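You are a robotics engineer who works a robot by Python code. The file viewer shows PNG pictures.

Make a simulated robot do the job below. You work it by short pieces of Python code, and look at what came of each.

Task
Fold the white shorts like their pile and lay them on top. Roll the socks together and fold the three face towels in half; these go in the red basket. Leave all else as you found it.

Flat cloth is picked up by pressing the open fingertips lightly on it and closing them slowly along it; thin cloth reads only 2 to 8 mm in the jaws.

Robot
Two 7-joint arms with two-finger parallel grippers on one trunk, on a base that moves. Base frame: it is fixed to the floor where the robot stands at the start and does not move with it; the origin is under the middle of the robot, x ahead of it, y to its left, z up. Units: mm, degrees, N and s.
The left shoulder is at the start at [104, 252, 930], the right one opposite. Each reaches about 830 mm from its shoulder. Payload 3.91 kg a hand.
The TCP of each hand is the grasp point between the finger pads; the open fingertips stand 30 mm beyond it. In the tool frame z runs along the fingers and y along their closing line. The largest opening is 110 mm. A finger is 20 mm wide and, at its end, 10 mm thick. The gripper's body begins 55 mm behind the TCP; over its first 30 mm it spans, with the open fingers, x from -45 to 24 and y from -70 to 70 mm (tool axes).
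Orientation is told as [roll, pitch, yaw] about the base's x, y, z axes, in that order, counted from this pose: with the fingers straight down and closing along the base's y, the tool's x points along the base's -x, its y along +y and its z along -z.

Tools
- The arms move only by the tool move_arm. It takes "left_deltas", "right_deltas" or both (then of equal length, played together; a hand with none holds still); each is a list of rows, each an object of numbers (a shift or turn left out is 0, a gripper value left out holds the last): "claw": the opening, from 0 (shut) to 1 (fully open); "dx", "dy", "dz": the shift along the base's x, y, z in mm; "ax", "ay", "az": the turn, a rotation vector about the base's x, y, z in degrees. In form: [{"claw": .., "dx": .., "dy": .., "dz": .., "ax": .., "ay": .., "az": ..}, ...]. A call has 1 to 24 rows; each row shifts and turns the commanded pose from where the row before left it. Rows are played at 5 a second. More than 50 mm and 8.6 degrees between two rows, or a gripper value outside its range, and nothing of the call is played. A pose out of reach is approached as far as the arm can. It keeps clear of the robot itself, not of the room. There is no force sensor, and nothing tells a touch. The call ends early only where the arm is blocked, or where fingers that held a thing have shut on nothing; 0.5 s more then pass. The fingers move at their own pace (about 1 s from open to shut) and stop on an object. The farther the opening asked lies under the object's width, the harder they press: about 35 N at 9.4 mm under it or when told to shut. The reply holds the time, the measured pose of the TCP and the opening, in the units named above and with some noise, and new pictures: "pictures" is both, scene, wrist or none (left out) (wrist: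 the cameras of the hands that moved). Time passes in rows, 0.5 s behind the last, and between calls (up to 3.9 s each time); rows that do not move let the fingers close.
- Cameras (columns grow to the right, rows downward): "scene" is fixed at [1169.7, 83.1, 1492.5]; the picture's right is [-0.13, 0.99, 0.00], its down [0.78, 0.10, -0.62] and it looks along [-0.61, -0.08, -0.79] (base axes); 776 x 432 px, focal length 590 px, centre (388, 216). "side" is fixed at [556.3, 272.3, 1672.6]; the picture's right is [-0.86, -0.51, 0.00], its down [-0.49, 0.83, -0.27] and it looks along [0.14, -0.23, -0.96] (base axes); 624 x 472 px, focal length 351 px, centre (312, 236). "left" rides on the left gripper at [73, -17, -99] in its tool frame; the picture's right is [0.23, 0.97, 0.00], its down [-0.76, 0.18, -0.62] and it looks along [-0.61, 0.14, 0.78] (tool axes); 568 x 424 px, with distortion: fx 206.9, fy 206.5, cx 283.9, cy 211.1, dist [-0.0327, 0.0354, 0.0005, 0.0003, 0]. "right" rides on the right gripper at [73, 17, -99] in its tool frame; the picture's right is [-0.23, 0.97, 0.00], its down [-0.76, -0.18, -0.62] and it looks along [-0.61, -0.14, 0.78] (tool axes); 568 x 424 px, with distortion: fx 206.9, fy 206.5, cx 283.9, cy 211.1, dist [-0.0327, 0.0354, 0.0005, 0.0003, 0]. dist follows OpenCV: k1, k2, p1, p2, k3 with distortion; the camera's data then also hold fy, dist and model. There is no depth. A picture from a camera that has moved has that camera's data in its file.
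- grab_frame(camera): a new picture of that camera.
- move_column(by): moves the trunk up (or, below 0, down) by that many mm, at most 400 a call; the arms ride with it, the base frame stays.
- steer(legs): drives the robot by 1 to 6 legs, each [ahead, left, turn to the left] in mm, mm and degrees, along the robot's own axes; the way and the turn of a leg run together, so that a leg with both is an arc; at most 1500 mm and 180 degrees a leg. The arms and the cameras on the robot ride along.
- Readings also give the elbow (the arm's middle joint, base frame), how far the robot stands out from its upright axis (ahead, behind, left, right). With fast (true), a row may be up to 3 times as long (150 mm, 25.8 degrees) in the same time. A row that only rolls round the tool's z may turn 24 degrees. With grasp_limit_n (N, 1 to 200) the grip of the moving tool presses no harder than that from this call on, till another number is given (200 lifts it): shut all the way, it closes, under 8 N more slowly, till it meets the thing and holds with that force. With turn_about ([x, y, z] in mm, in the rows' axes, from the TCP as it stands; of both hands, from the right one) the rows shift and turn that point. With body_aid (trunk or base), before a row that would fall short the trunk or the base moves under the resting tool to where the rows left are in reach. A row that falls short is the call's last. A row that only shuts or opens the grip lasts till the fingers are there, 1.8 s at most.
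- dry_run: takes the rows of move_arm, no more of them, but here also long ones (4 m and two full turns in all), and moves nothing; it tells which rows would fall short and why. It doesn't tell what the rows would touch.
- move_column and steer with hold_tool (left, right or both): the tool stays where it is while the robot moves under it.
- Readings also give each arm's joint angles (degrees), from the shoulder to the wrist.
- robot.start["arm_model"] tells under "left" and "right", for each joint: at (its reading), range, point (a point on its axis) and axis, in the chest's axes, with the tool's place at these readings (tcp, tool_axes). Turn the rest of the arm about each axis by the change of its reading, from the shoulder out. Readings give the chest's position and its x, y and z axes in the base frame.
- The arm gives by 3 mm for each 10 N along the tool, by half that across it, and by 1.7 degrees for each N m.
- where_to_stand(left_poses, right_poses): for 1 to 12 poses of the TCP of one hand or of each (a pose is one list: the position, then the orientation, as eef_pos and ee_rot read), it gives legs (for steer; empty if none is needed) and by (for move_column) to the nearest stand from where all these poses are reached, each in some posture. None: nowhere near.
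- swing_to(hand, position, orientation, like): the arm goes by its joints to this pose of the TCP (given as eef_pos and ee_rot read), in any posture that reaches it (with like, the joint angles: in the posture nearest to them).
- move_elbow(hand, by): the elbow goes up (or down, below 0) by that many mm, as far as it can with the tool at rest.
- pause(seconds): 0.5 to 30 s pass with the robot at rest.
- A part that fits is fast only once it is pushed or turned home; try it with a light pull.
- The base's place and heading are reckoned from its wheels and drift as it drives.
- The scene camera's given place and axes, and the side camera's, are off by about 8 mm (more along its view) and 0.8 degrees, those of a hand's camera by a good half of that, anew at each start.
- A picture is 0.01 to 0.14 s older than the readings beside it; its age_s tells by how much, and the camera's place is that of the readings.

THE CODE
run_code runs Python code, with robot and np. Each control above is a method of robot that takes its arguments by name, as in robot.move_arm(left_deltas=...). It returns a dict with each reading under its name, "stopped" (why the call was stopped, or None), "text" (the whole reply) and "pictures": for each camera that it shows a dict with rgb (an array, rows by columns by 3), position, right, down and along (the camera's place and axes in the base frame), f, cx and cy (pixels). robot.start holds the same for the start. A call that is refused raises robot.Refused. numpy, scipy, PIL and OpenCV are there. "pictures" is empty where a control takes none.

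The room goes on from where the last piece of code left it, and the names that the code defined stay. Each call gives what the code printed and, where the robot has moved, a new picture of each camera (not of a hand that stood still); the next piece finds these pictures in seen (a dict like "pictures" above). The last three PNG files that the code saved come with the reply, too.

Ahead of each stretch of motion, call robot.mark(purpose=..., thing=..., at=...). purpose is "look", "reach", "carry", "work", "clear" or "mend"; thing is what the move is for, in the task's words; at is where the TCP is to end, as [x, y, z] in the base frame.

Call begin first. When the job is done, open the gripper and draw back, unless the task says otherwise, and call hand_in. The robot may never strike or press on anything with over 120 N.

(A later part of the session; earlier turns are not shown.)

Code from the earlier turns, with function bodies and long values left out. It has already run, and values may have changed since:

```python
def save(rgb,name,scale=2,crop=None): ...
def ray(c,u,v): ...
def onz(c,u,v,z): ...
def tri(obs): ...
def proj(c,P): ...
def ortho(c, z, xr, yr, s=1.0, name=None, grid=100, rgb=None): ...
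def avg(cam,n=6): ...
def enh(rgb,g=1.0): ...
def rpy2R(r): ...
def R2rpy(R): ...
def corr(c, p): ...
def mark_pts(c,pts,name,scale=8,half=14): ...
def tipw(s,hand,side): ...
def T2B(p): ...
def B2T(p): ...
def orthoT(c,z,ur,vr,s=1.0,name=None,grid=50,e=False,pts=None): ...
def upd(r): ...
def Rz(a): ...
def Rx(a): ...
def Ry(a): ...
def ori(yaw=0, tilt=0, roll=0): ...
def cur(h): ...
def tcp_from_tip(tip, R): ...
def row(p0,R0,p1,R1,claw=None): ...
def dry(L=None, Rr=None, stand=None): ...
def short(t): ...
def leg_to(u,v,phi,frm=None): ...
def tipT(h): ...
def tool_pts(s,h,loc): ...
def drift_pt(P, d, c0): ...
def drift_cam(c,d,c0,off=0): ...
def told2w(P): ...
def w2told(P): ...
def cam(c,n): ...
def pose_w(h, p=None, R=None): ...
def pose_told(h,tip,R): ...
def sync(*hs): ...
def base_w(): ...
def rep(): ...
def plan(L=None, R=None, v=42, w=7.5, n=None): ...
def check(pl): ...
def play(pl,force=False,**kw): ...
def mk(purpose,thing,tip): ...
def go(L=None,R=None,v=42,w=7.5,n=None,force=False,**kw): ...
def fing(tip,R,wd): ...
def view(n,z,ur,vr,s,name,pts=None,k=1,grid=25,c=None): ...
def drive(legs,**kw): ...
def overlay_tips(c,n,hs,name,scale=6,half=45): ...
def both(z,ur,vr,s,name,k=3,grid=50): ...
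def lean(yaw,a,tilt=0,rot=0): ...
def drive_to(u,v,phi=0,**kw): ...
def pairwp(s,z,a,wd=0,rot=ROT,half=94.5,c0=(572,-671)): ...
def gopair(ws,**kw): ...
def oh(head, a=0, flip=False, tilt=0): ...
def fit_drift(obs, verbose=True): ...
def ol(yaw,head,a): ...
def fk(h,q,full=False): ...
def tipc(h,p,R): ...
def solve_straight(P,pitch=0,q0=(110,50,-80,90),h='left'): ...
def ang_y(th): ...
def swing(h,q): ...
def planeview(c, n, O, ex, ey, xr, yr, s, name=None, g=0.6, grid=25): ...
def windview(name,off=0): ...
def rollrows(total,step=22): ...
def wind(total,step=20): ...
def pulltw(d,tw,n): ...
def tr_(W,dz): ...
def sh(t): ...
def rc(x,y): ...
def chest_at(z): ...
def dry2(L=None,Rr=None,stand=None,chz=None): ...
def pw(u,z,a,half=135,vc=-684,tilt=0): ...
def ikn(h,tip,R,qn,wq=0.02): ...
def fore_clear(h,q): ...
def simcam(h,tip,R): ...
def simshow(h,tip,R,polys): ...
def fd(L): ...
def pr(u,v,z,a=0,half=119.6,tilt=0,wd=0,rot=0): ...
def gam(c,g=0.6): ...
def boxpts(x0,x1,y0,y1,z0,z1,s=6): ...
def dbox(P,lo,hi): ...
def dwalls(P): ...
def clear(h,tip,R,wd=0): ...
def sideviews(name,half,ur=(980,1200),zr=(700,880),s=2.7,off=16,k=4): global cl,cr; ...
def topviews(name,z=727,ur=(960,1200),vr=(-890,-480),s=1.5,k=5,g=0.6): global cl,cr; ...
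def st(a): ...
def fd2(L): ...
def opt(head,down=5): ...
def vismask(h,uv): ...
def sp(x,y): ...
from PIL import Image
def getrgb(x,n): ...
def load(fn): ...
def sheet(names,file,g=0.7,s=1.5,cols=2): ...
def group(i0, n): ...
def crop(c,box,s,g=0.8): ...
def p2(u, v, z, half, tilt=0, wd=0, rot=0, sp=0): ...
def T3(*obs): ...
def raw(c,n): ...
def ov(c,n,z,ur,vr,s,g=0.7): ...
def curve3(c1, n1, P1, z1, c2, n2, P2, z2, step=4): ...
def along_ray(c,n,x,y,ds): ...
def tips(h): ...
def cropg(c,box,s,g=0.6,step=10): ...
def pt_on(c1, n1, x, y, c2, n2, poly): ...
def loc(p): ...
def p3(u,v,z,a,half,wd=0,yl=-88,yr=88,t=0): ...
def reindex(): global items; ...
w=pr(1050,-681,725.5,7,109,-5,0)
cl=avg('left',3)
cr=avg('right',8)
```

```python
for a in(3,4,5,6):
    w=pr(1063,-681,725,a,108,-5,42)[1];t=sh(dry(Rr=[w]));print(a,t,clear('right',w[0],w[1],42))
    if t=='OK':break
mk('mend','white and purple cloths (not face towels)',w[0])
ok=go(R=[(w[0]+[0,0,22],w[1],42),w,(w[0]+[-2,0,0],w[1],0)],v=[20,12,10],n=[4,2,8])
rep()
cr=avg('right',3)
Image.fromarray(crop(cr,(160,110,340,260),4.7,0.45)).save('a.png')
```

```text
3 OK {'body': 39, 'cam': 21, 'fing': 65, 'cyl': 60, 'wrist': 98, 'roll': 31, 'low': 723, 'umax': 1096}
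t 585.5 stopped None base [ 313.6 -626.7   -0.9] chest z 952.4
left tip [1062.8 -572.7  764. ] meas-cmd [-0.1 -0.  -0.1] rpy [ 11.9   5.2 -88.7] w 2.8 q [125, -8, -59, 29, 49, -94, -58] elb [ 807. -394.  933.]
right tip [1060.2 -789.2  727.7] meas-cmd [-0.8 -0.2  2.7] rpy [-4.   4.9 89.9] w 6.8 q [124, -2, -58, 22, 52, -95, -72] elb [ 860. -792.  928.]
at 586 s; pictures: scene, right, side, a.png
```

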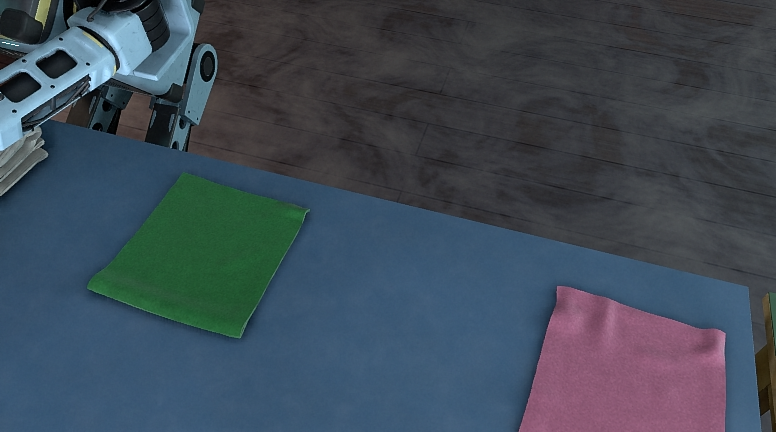

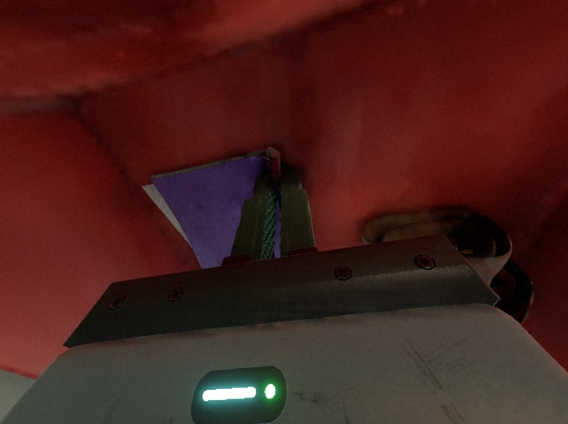

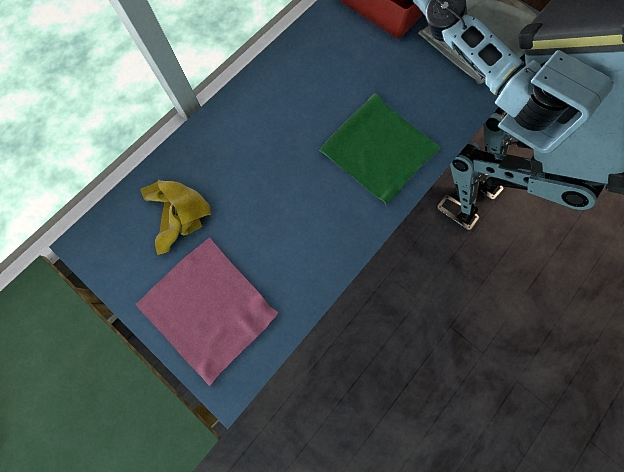

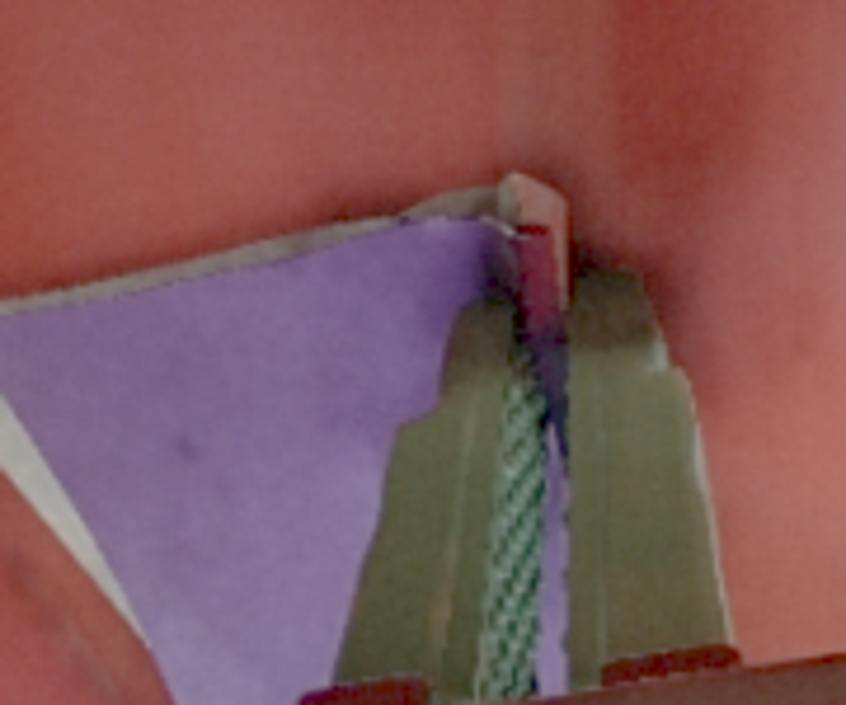

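```python
mk('mend','white and purple cloths (not face towels)',(835,-520,990))
ok=gopair([pr(1066,-681,790,12,108,-5,0),pr(1062,-681,880,18,108,-3,0)],v=24)
rep()
if ok:
    r=upd(robot.move_column(by=85));sync();print(r['stopped'])
    bw=base_w()
    ok=gopair([pr(bw[0]+520,bw[1],990,14,108,0,0)],v=36)
    rep()
cl=avg('left',3);cr=avg('right',3)
Image.fromarray(np.hstack([crop(cl,(180,60,360,260),4.7,0.45),crop(cr,(200,60,380,260),4.7,0.45)])).save('a.png')
```

```text
t 587.4 stopped None base [ 313.5 -626.7   -0.9] chest z 952.6
left tip [1061.8 -572.6  879.6] meas-cmd [-0.2  0.4 -0.4] rpy [ 17.8   2.9 -88.8] w 2.8 q [133, -4, -55, 37, 49, -100, -56] elb [ 806. -376.  979.]
right tip [1060.7 -788.8  882.1] meas-cmd [-1.3  0.2  2.1] rpy [-18.7   2.9  89.2] w 4.0 q [130, 10, -55, 50, 53, -103, -60] elb [ 867. -858.  964.]
None
t 592.5 stopped None base [ 313.7 -626.8   -0.9] chest z 1035.7
left tip [ 833.2 -518.7  991.2] meas-cmd [-0.5 -0.1  1.2] rpy [ 13.7   0.  -90.2] w 2.8 q [138, 30, -75, 104, 93, -104, -14] elb [ 730. -192. 1102.]
right tip [ 833.9 -736.   990.2] meas-cmd [ 0.3 -1.3  0.2] rpy [-14.    0.3  89.7] w 4.0 q [130, 25, -65, 102, 87, -113, -16] elb [ 837. -949. 1068.]
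at 595 s; pictures: scene, right, left, side, a.png
```

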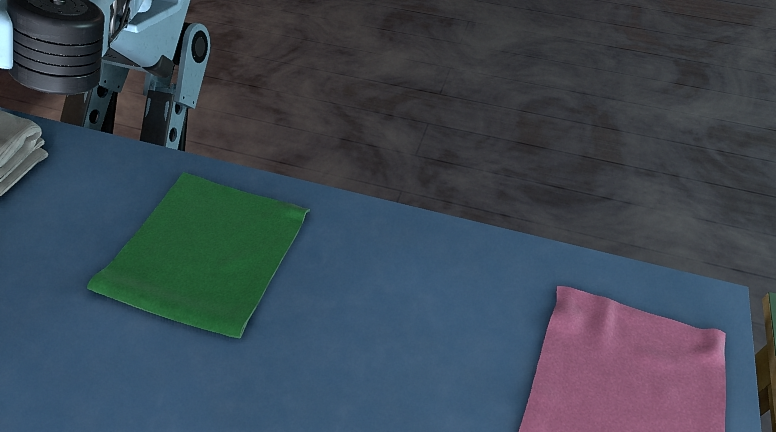

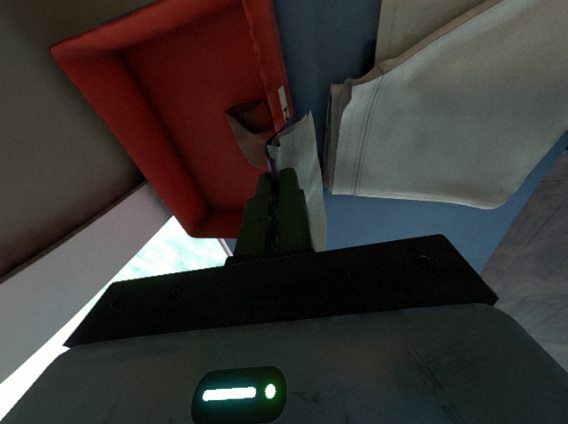

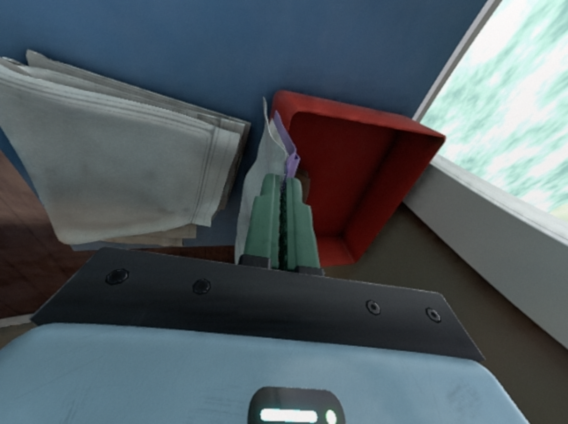

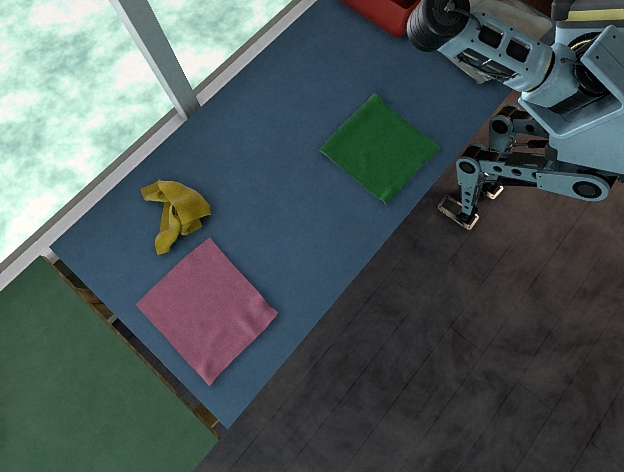

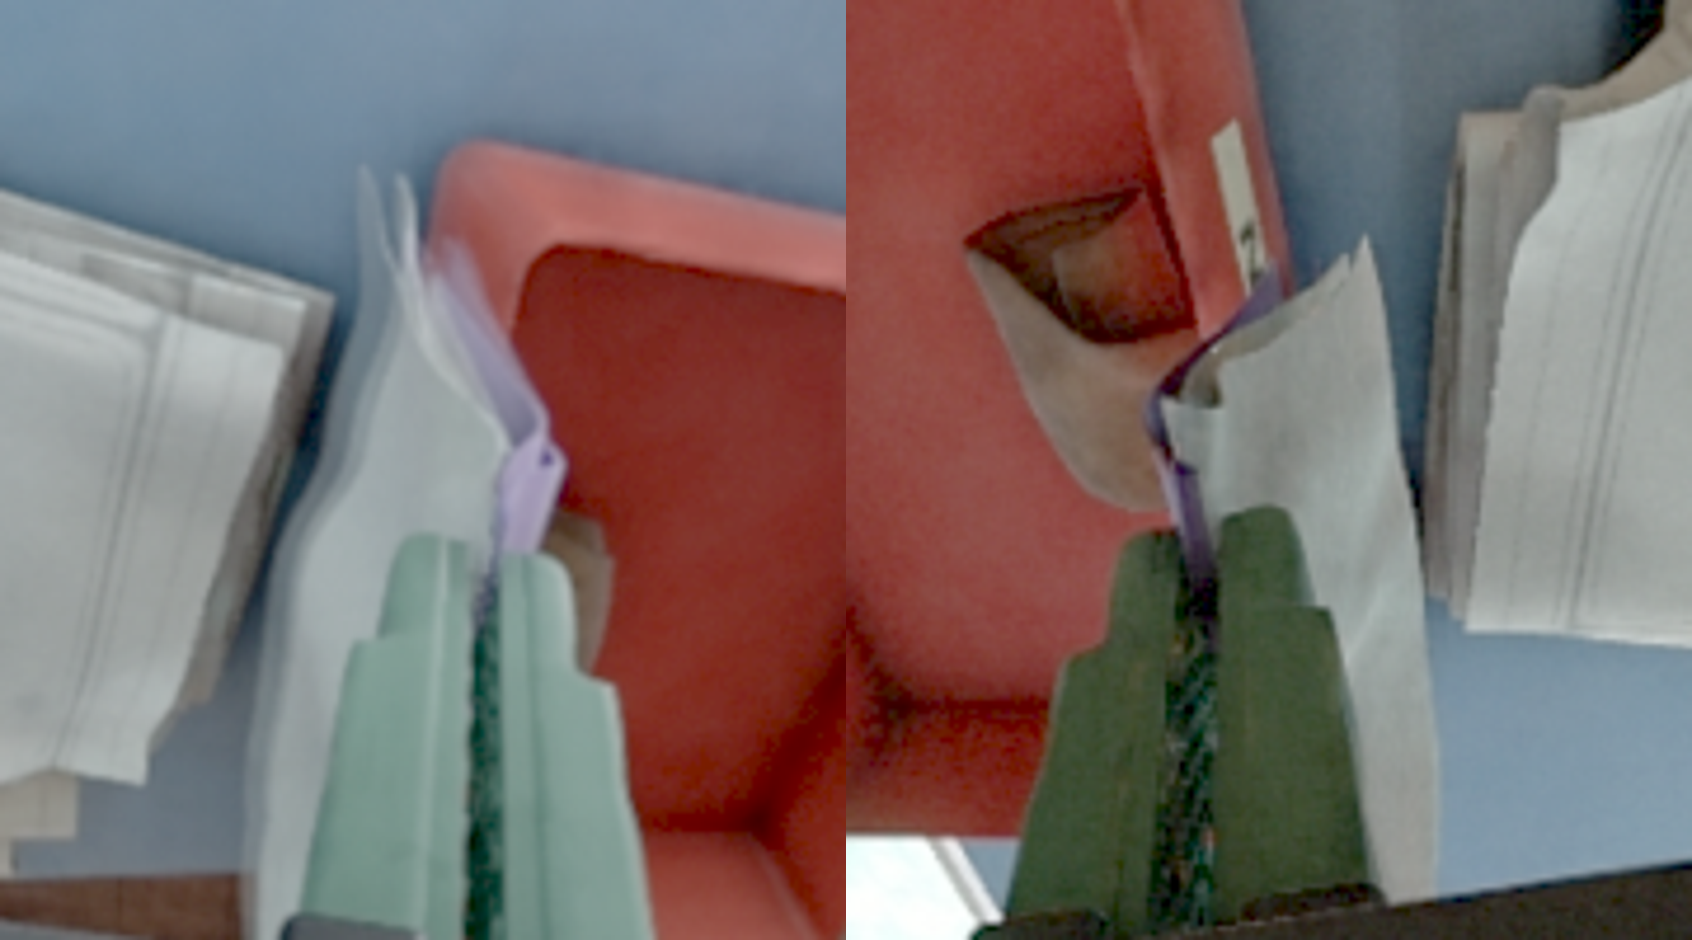

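```python
mk('mend','white and purple cloths (not face towels)',(720,990,990))
drive_to(200,885,0)
rep()
for i in range(3): robot.grab_frame(camera='right')
cl=avg('left',5);cr=avg('right',5)
Image.fromarray(np.hstack([crop(cl,(200,60,340,260),6,0.5),crop(cr,(220,60,360,260),6,0.5)])).save('a.png')
Image.fromarray(np.hstack([view('left',721,(460,1220),(560,1260),1.2,None,c=gam(cl,0.7),grid=50),view('right',721,(460,1220),(560,1260),1.2,None,c=gam(cr,0.7),grid=50)])).save('b.png')
```

```text
Traceback (most recent call last):
  File "code212", line 2, in <module>
    drive_to(200,885,0)
    ~~~~~~~~^^^^^^^^^^^
  File "code37", line 5, in drive_to
    return drive([[float(d[0]/k),float(d[1]/k),float(dth)]],**kw)
  File "code20", line 5, in drive
    r=upd(robot.steer(legs=legs,**kw))
          ~~~~~~~~~~~^^^^^^^^^^^^^^^^
Refused: 1510.8127405829314 is not a number from -1500 to 1500
at 595 s; pictures: none, as the robot has not moved
```

```python
def drive_far(u,v,phi=0):
    bu,bv,bp=base_w();dth=phi-bp;legs=[]
    for k in(0,1):
        d=Rz(-(bp+dth*(0.25+0.5*k)))@np.array([(u-bu)/2,(v-bv)/2,0]);legs.append([float(d[0]),float(d[1]),float(dth/2)])
    return drive(legs)
drive_far(200,885,0)
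rep()
for i in range(3): robot.grab_frame(camera='right')
cl=avg('left',5);cr=avg('right',5)
Image.fromarray(np.hstack([crop(cl,(200,60,340,260),6,0.5),crop(cr,(220,60,360,260),6,0.5)])).save('a.png')
Image.fromarray(np.hstack([view('left',721,(460,1220),(560,1260),1.2,None,c=gam(cl,0.7),grid=50),view('right',721,(460,1220),(560,1260),1.2,None,c=gam(cr,0.7),grid=50)])).save('b.png')
```

```text
t 608.1 stopped None base [204.6 868.    0.6] chest z 1035.8
left tip [720.4 984.1 992. ] meas-cmd [0. 0. 0.] rpy [ 13.9   0.  -88.8] w 2.8 q [138, 30, -75, 104, 93, -104, -15] elb [ 412. 1279. 1102.]
right tip [726.1 767.7 990.8] meas-cmd [0. 0. 0.] rpy [-14.1   0.3  91.2] w 4.0 q [130, 25, -65, 102, 87, -113, -16] elb [ 538.  526. 1068.]
at 608 s; pictures: scene, right, left, side, a.png, b.png
```

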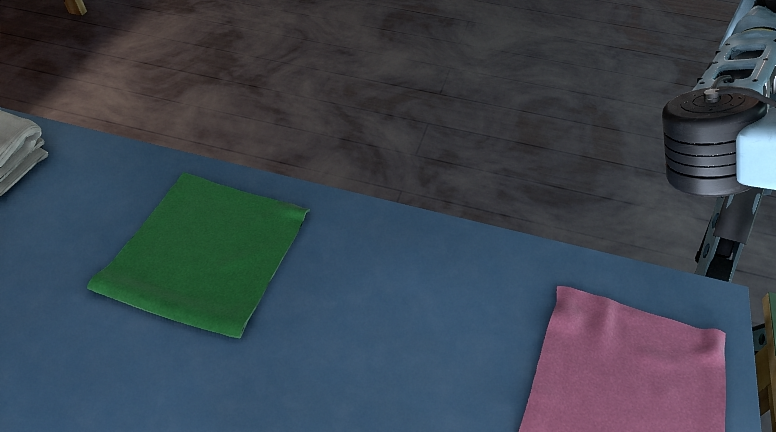

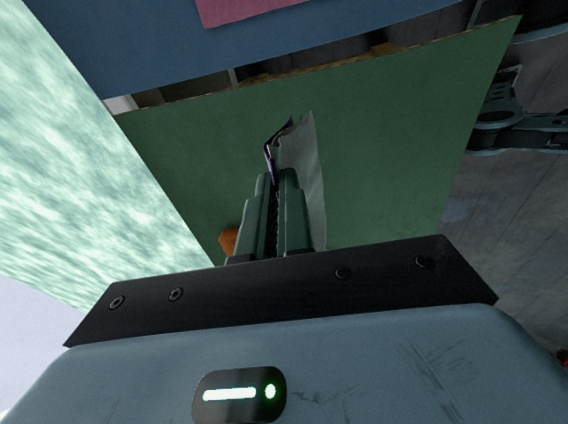

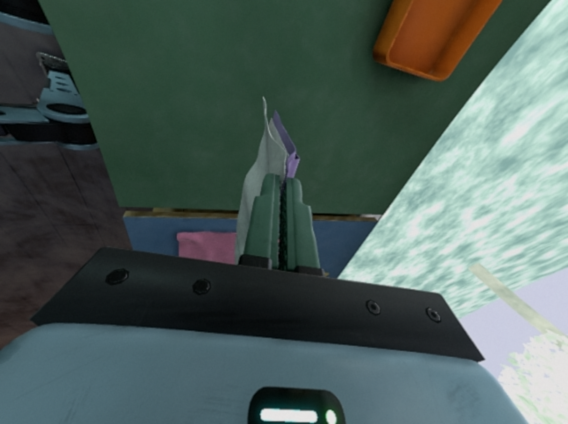

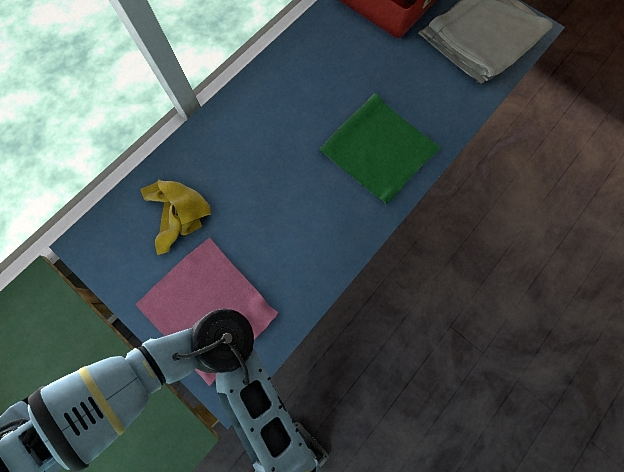

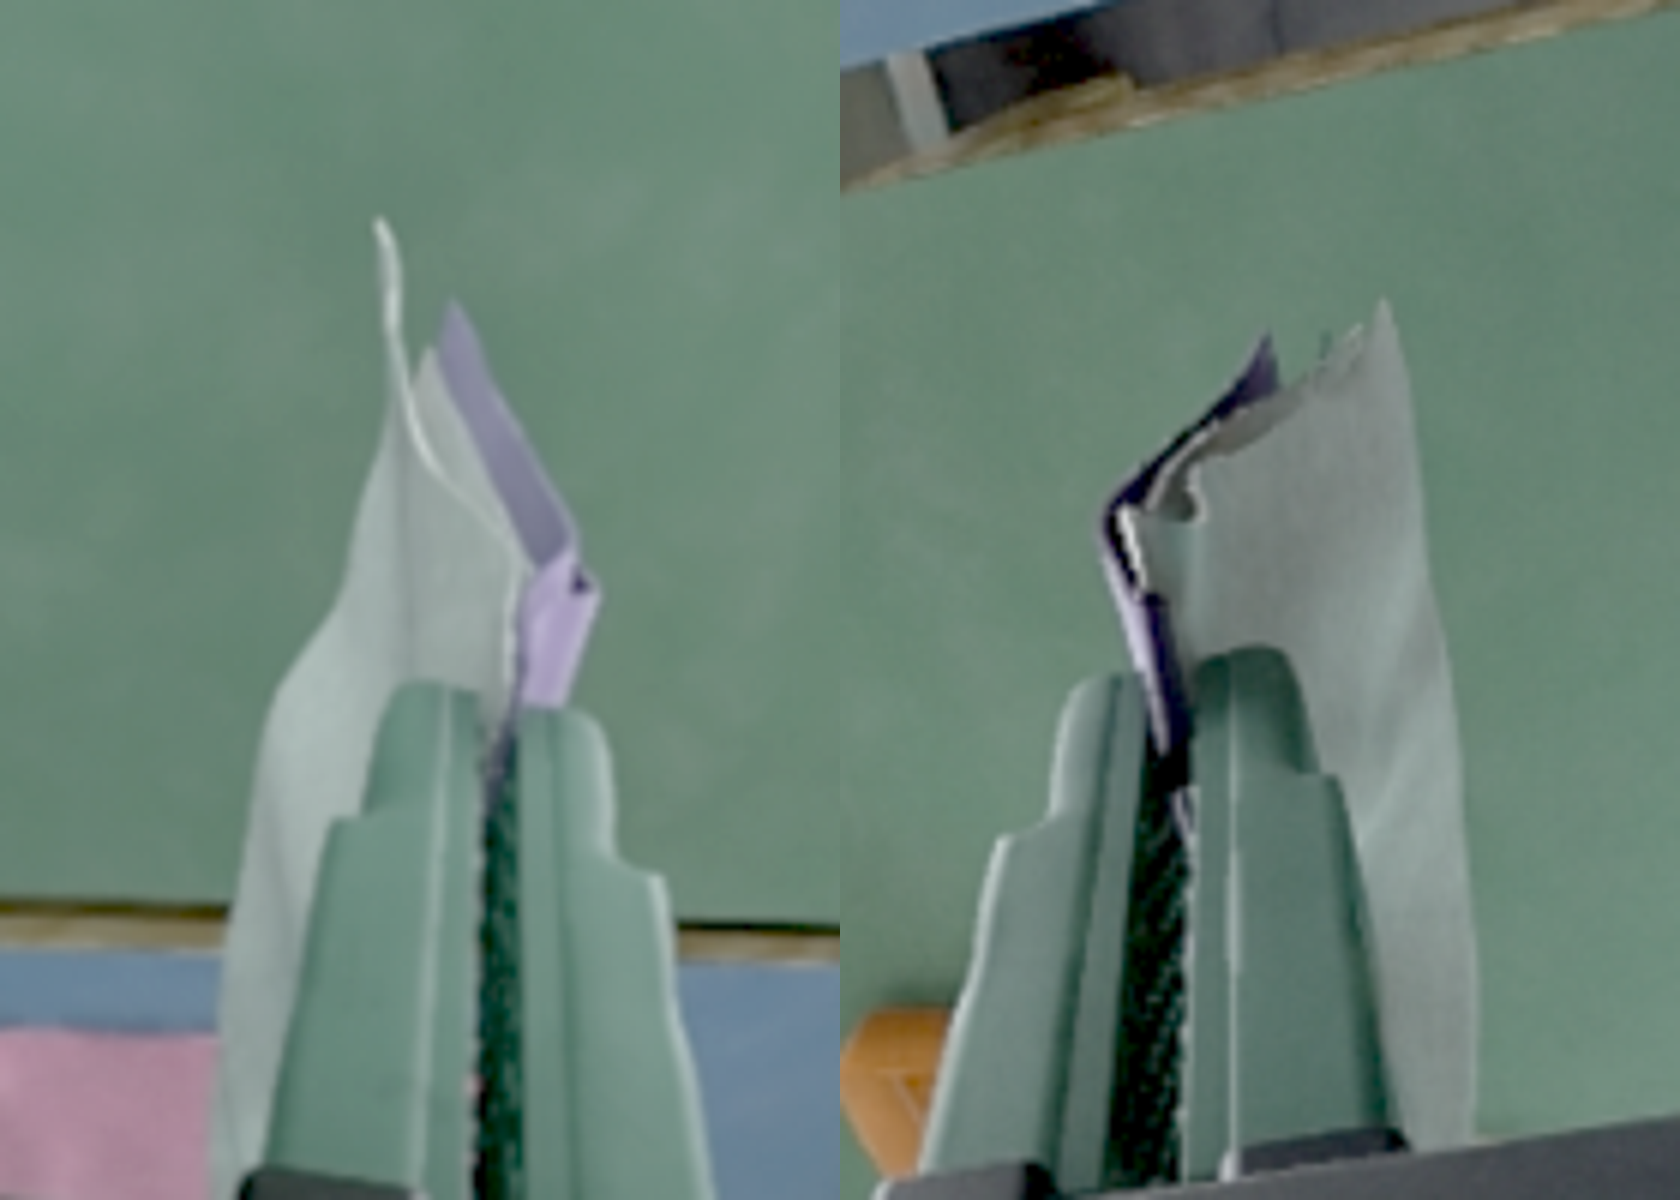

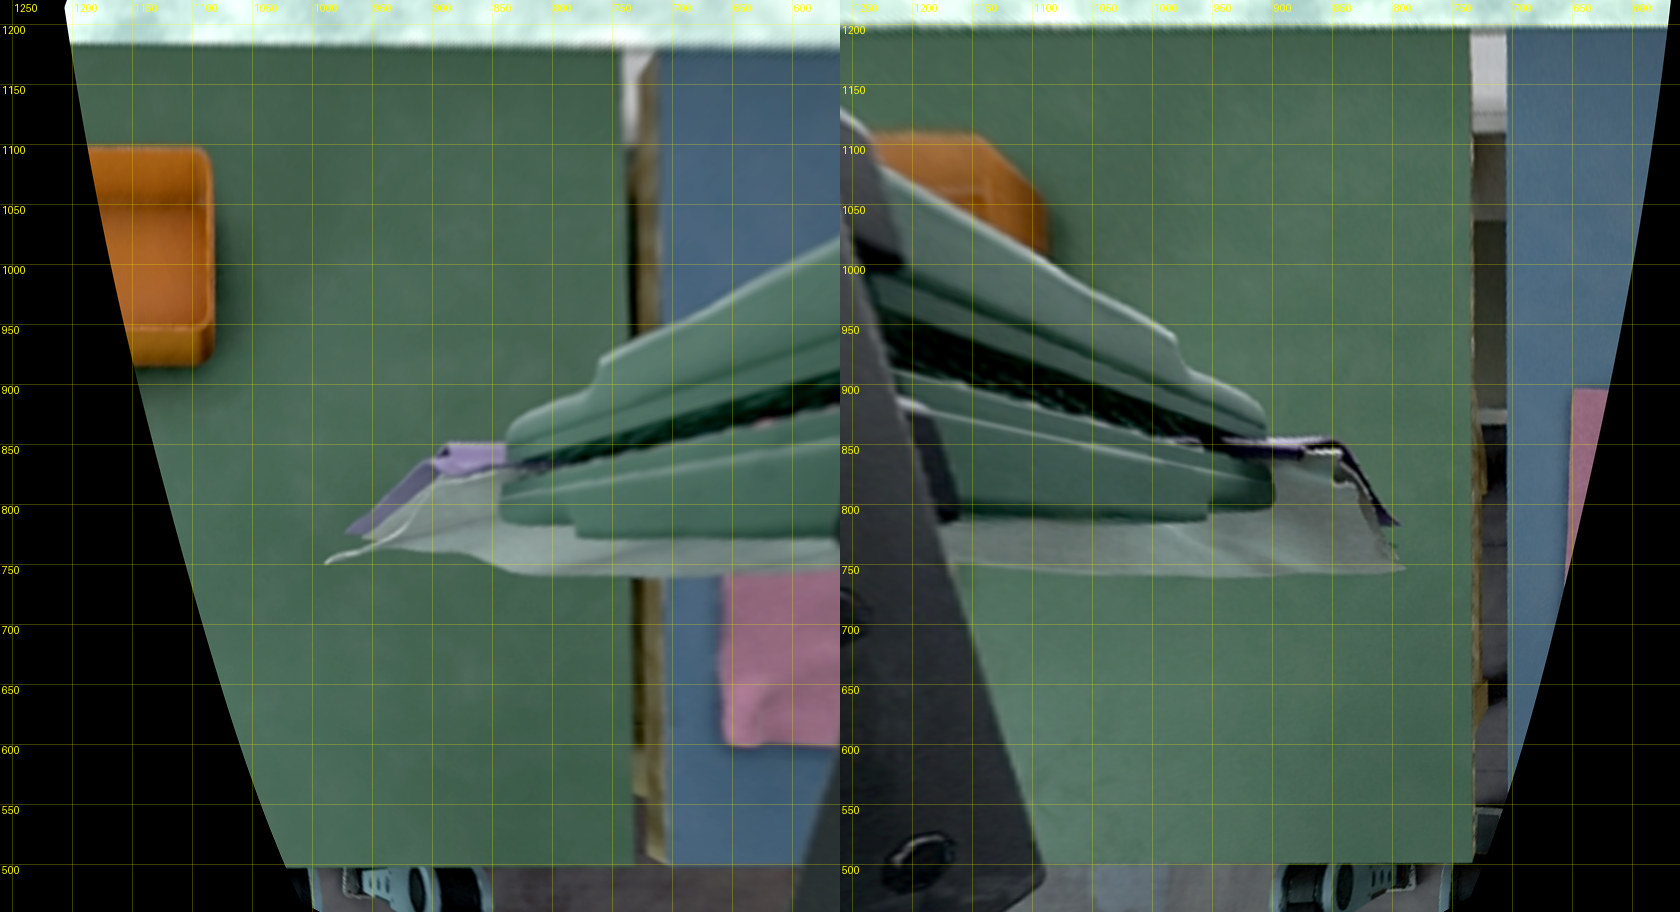

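```python
fd([(cr,'right',(1196,705,721),(1186,683)),(cr,'right',(896,650,721),(886,631)),(cl,'left',(598,657,721),(594,640)),(cr,'right',(501,732,721),(497,716))])
rep()
mk('mend','white and purple cloths (not face towels)',(720,998,858))
ok=gopair([pr(720,888,858,6,108,0,0)],v=26)
rep()
for i in range(3): robot.grab_frame(camera='right')
cl=avg('left',4);cr=avg('right',4)
Image.fromarray(np.hstack([crop(cl,(210,60,350,260),6,0.5),crop(cr,(210,60,350,260),6,0.5)])).save('a.png')
Image.fromarray(np.hstack([view('left',728,(660,800),(860,1060),4.2,None,c=gam(cl,0.6),grid=10),view('right',728,(660,800),(720,920),4.2,None,c=gam(cr,0.6),grid=10)])).save('b.png')
```

```text
drift [107.19  -1.45  -8.16] was [115.   10.8   0. ] -7.67 res [ 3.1  0.1  2.6 -0.4 -3.3  0.2 -2.5  0.1]
t 608.1 stopped None base [199.1 854.5   0.1] chest z 1035.8
left tip [715.9 966.2 992. ] meas-cmd [0. 0. 0.] rpy [ 13.9   0.  -89.3] w 2.8 q [138, 30, -75, 104, 93, -104, -15] elb [ 412. 1279. 1102.]
right tip [719.7 749.8 990.8] meas-cmd [0. 0. 0.] rpy [-14.1   0.3  90.7] w 4.0 q [130, 25, -65, 102, 87, -113, -16] elb [ 538.  526. 1068.]
t 610.0 stopped None base [199.1 854.6   0.1] chest z 1036.0
left tip [719.9 996.7 857.9] meas-cmd [-0.1  0.7 -0.1] rpy [  6.    0.1 -90. ] w 2.8 q [127, 36, -85, 107, 88, -94, -19] elb [ 400. 1308. 1041.]
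right tip [720.1 781.  857.7] meas-cmd [ 0.1  1.  -0.3] rpy [-6.1  0.  90.1] w 4.0 q [126, 25, -82, 101, 87, -97, -14] elb [ 541.  533. 1035.]
at 610 s; pictures: scene, right, left, side, a.png, b.png
```

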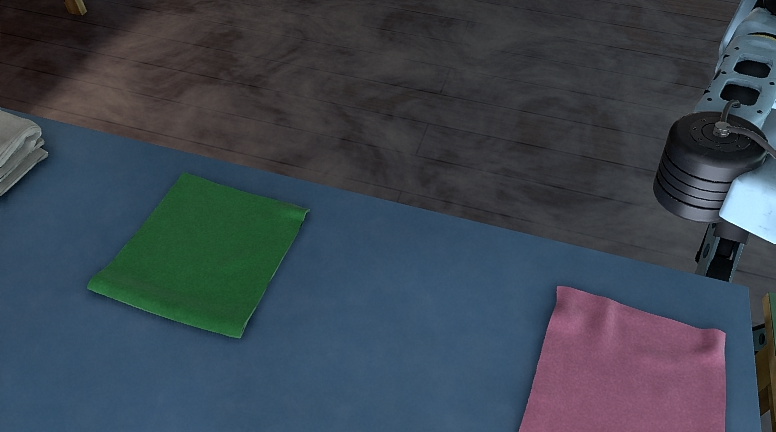

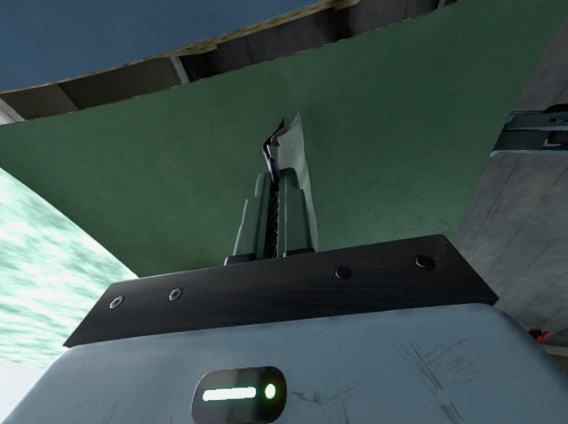

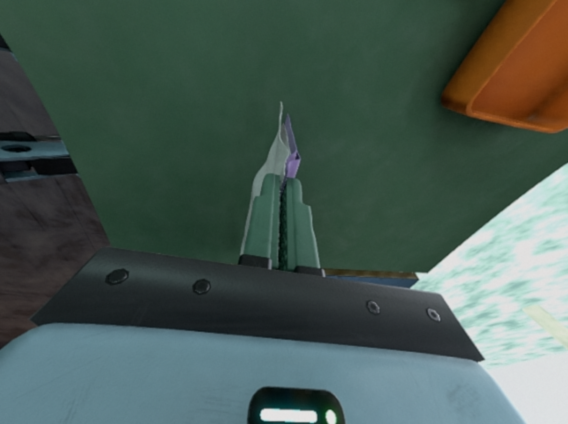

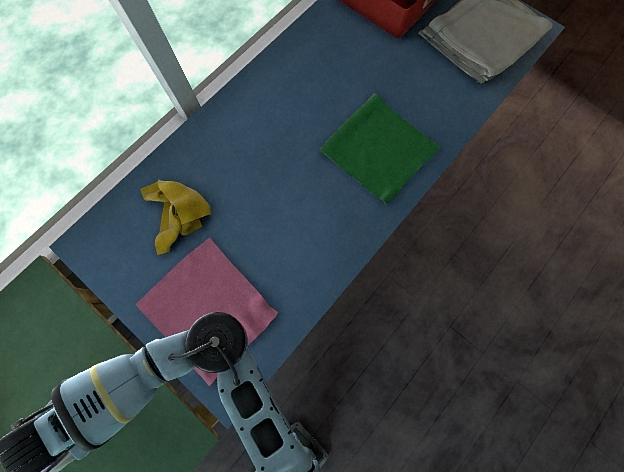

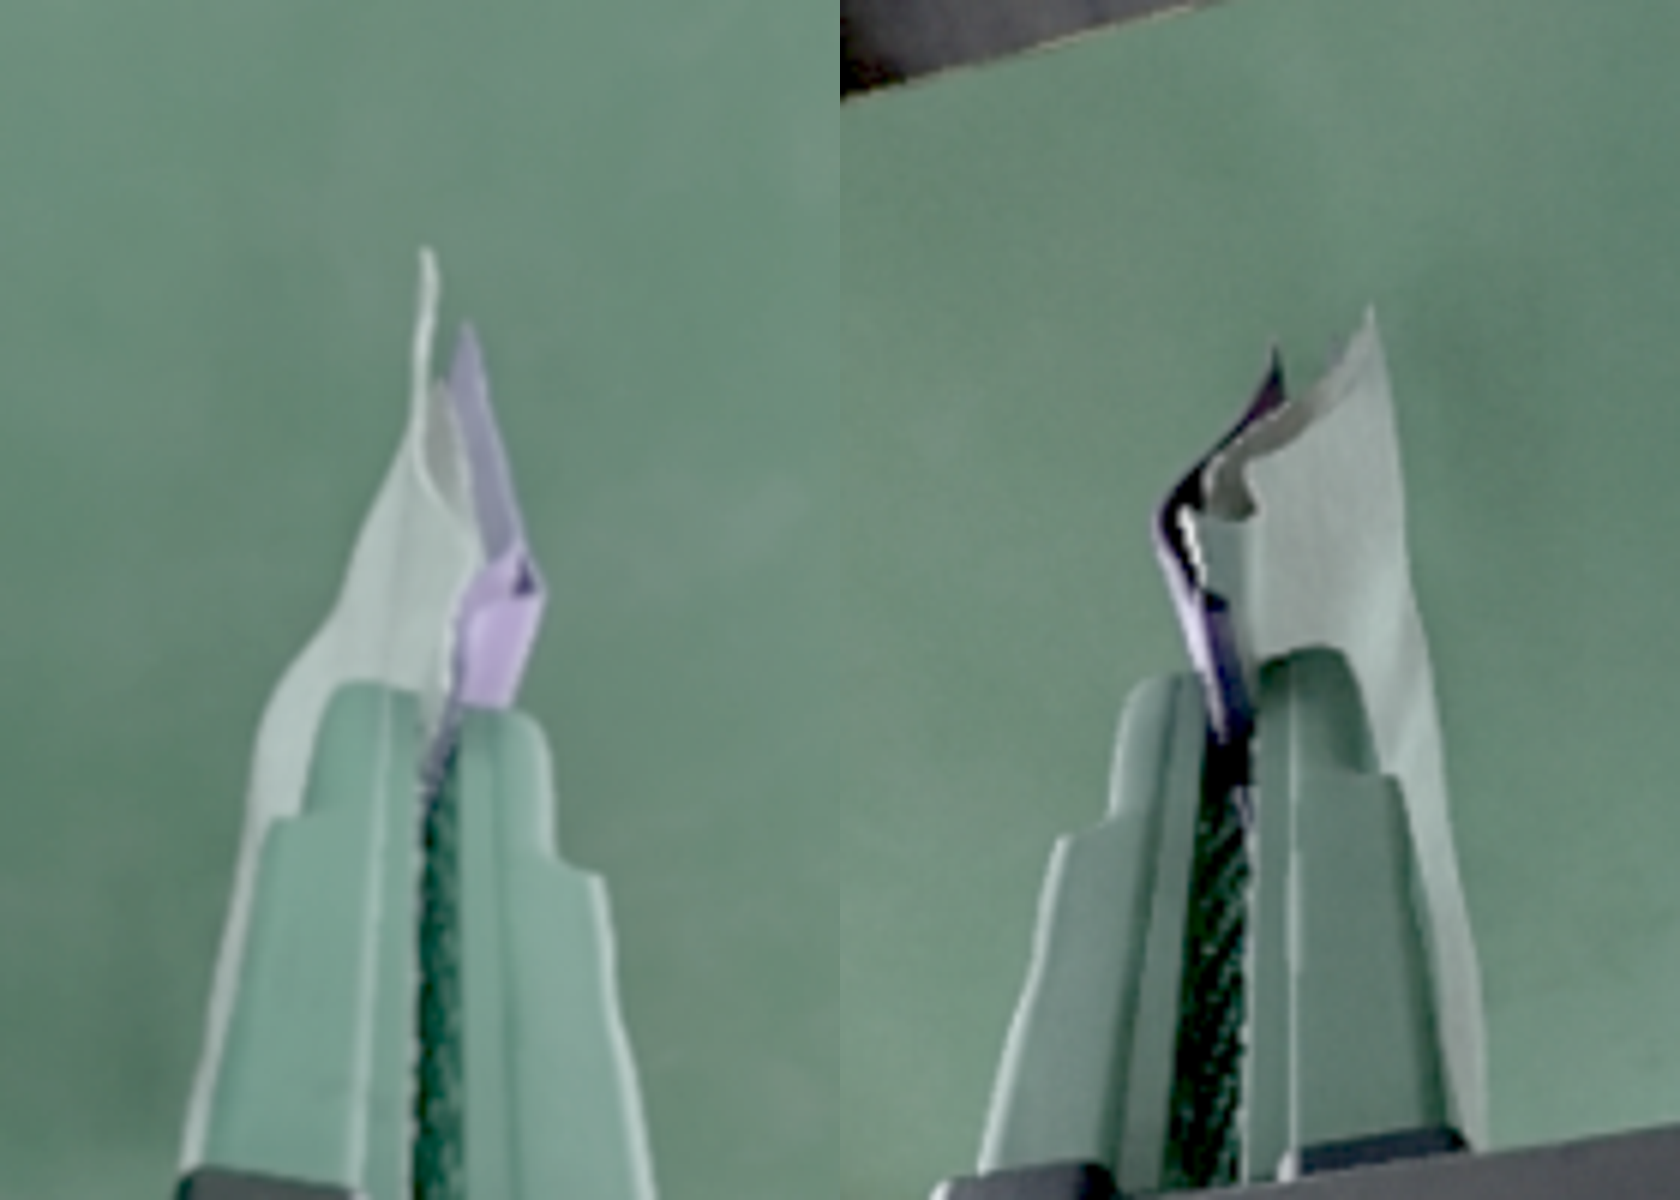

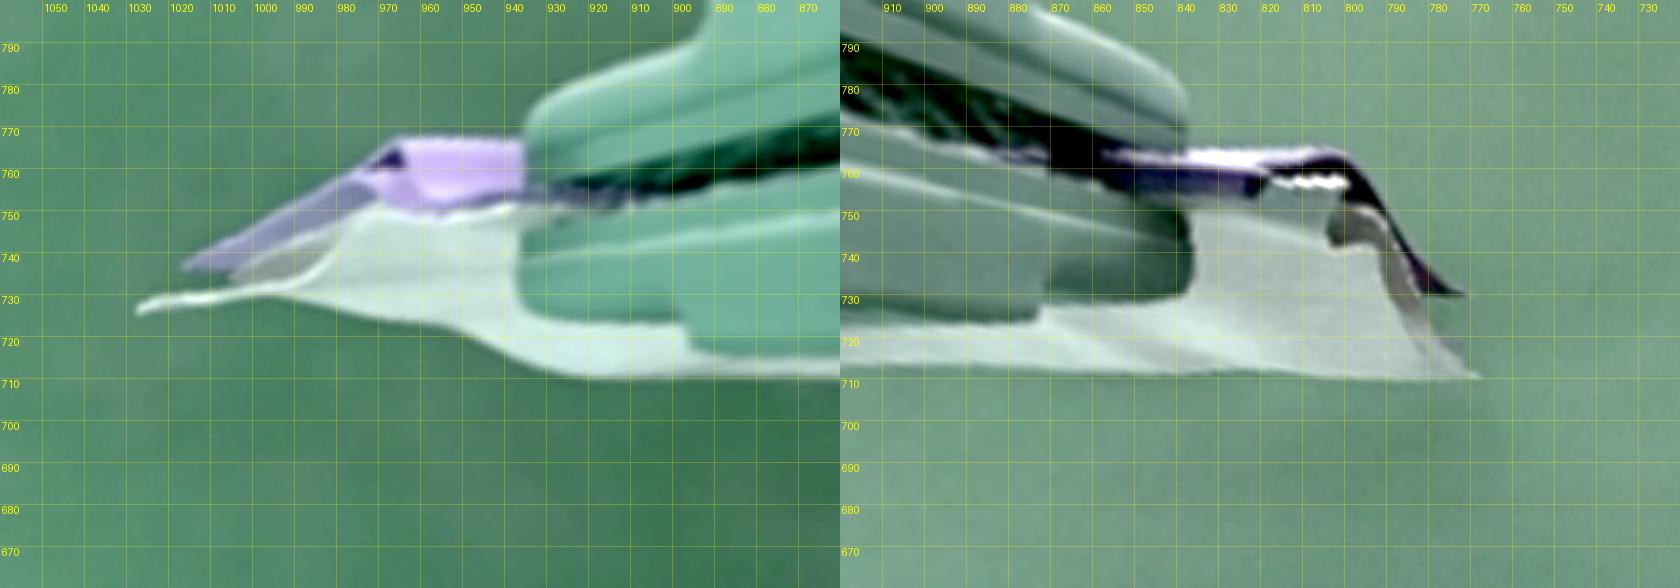

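```python
ok=gopair([pr(721,888,818,6,108,0,0)],v=7)
rep()
cl=avg('left',3);cr=avg('right',3)
Image.fromarray(np.hstack([crop(cl,(210,60,350,260),6,0.5),crop(cr,(210,60,350,260),6,0.5)])).save('a.png')
Image.fromarray(np.hstack([view('left',722,(660,800),(860,1060),4.2,None,c=gam(cl,0.6),grid=10),view('right',722,(660,800),(720,920),4.2,None,c=gam(cr,0.6),grid=10)])).save('b.png')
```

```text
t 611.9 stopped None base [199.1 854.7   0.1] chest z 1035.7
left tip [721.3 996.6 817.9] meas-cmd [ 0.3  0.6 -0.1] rpy [  6.    0.1 -90. ] w 2.8 q [123, 36, -87, 108, 84, -91, -19] elb [ 400. 1309. 1020.]
right tip [720.7 780.3 817.8] meas-cmd [-0.3  0.3 -0.2] rpy [-6.  0. 90.] w 4.0 q [122, 25, -84, 102, 83, -94, -14] elb [ 541.  530. 1013.]
at 612 s; pictures: scene, right, left, side, a.png, b.png
```

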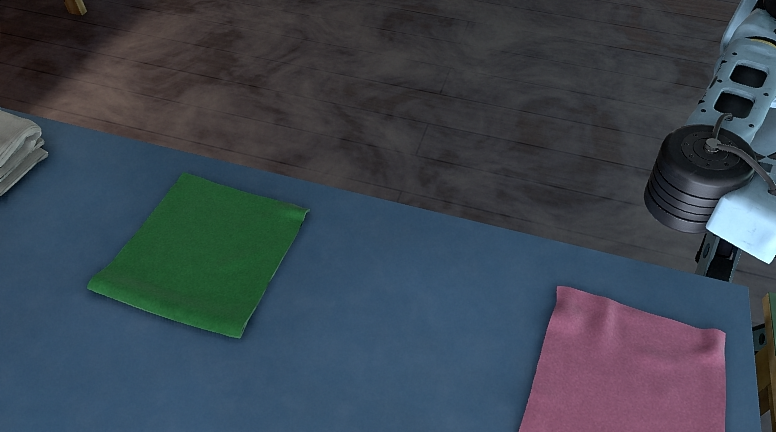

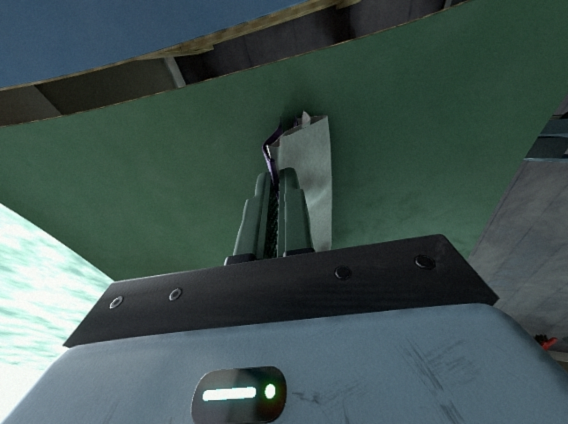

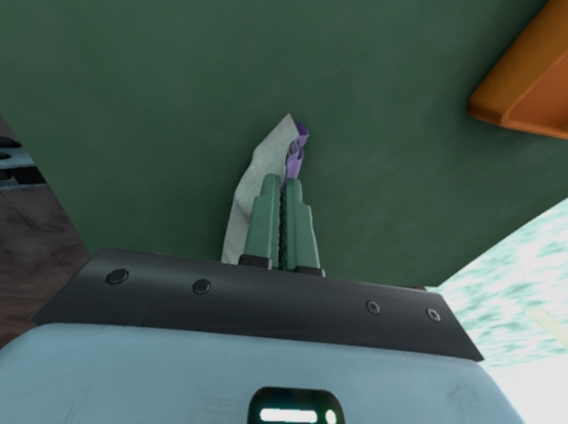

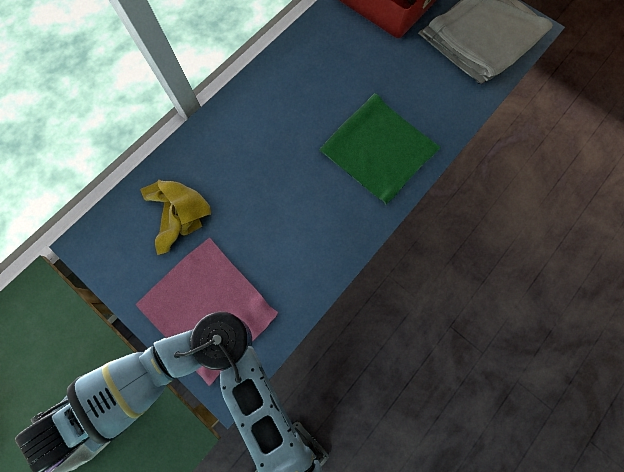

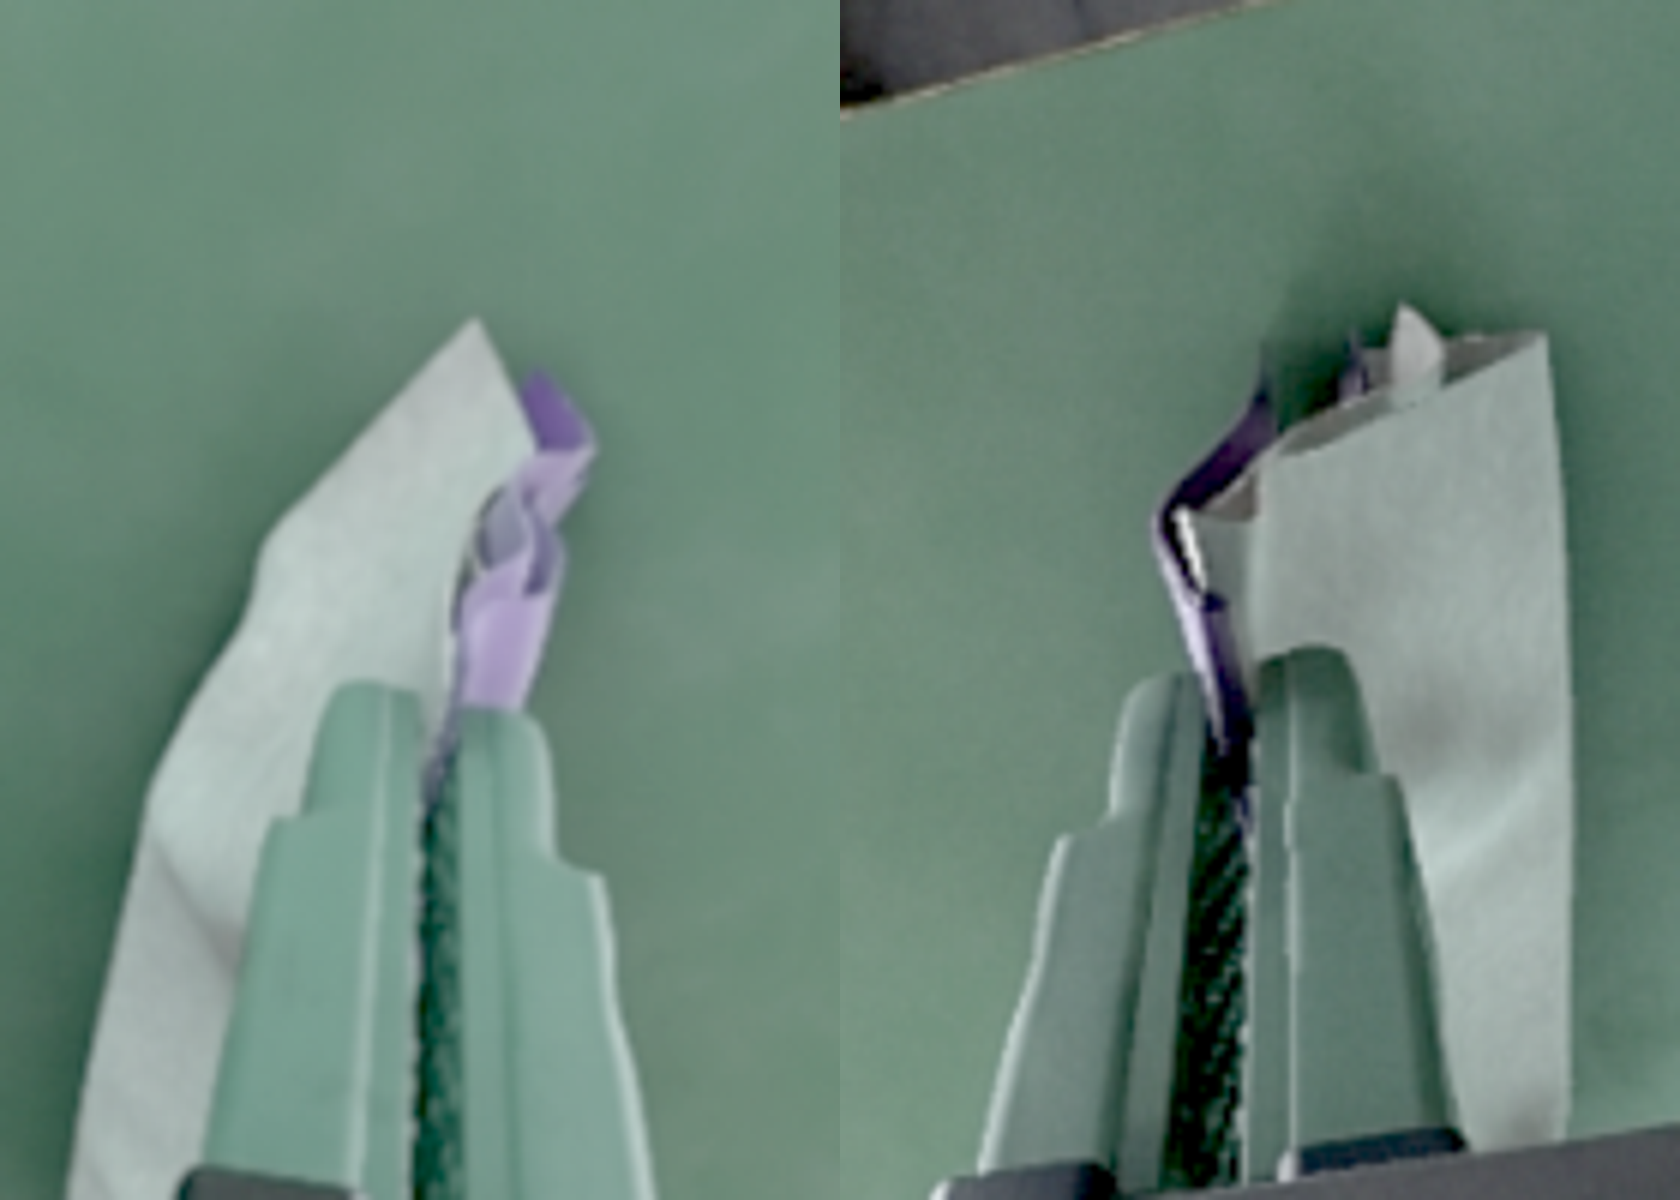

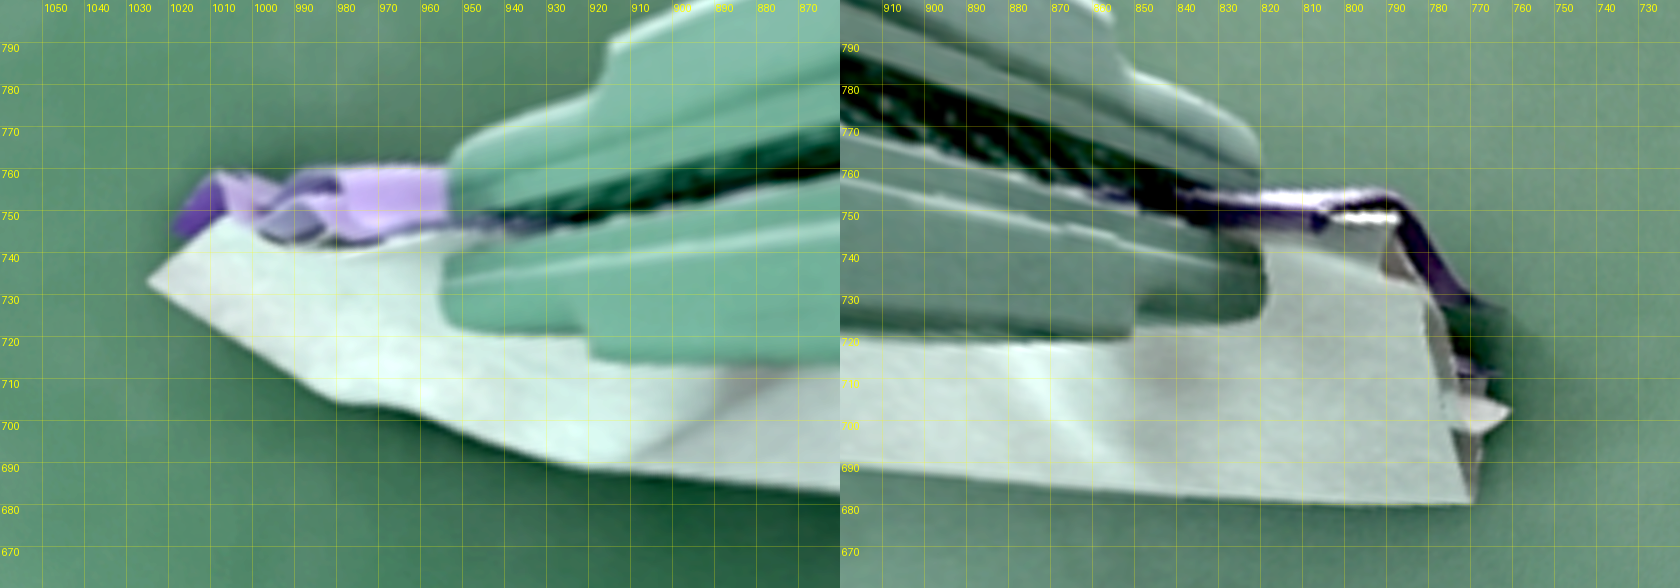

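```python
ok=gopair([pr(709,888,803,6,108,0,0),pr(703,888,778,6,108,0,0)],v=7)
rep()
cl=avg('left',3);cr=avg('right',3)
def two(z,ur,vl,vr_,s,name='b.png',g=0.6,grid=10):
    Image.fromarray(np.hstack([view('left',z,ur,vl,s,None,c=gam(cl,g),grid=grid),view('right',z,ur,vr_,s,None,c=gam(cr,g),grid=grid)])).save(name)
Image.fromarray(np.hstack([crop(cl,(200,80,360,260),5.2,0.5),crop(cr,(200,80,360,260),5.2,0.5)])).save('a.png')
two(722,(640,800),(860,1060),(720,920),4.2)
```

```text
t 613.8 stopped None base [199.1 854.7   0.1] chest z 1035.5
left tip [703.3 996.8 776.8] meas-cmd [ 0.3  0.8 -1.2] rpy [  6.    0.1 -90. ] w 2.8 q [120, 38, -90, 111, 80, -87, -16] elb [ 395. 1315. 1002.]
right tip [702.6 780.8 777.7] meas-cmd [-0.4  0.8 -0.3] rpy [-6.1  0.1 89.9] w 4.0 q [119, 26, -87, 106, 79, -90, -10] elb [539. 524. 994.]
at 614 s; pictures: scene, right, left, side, a.png, b.png
```

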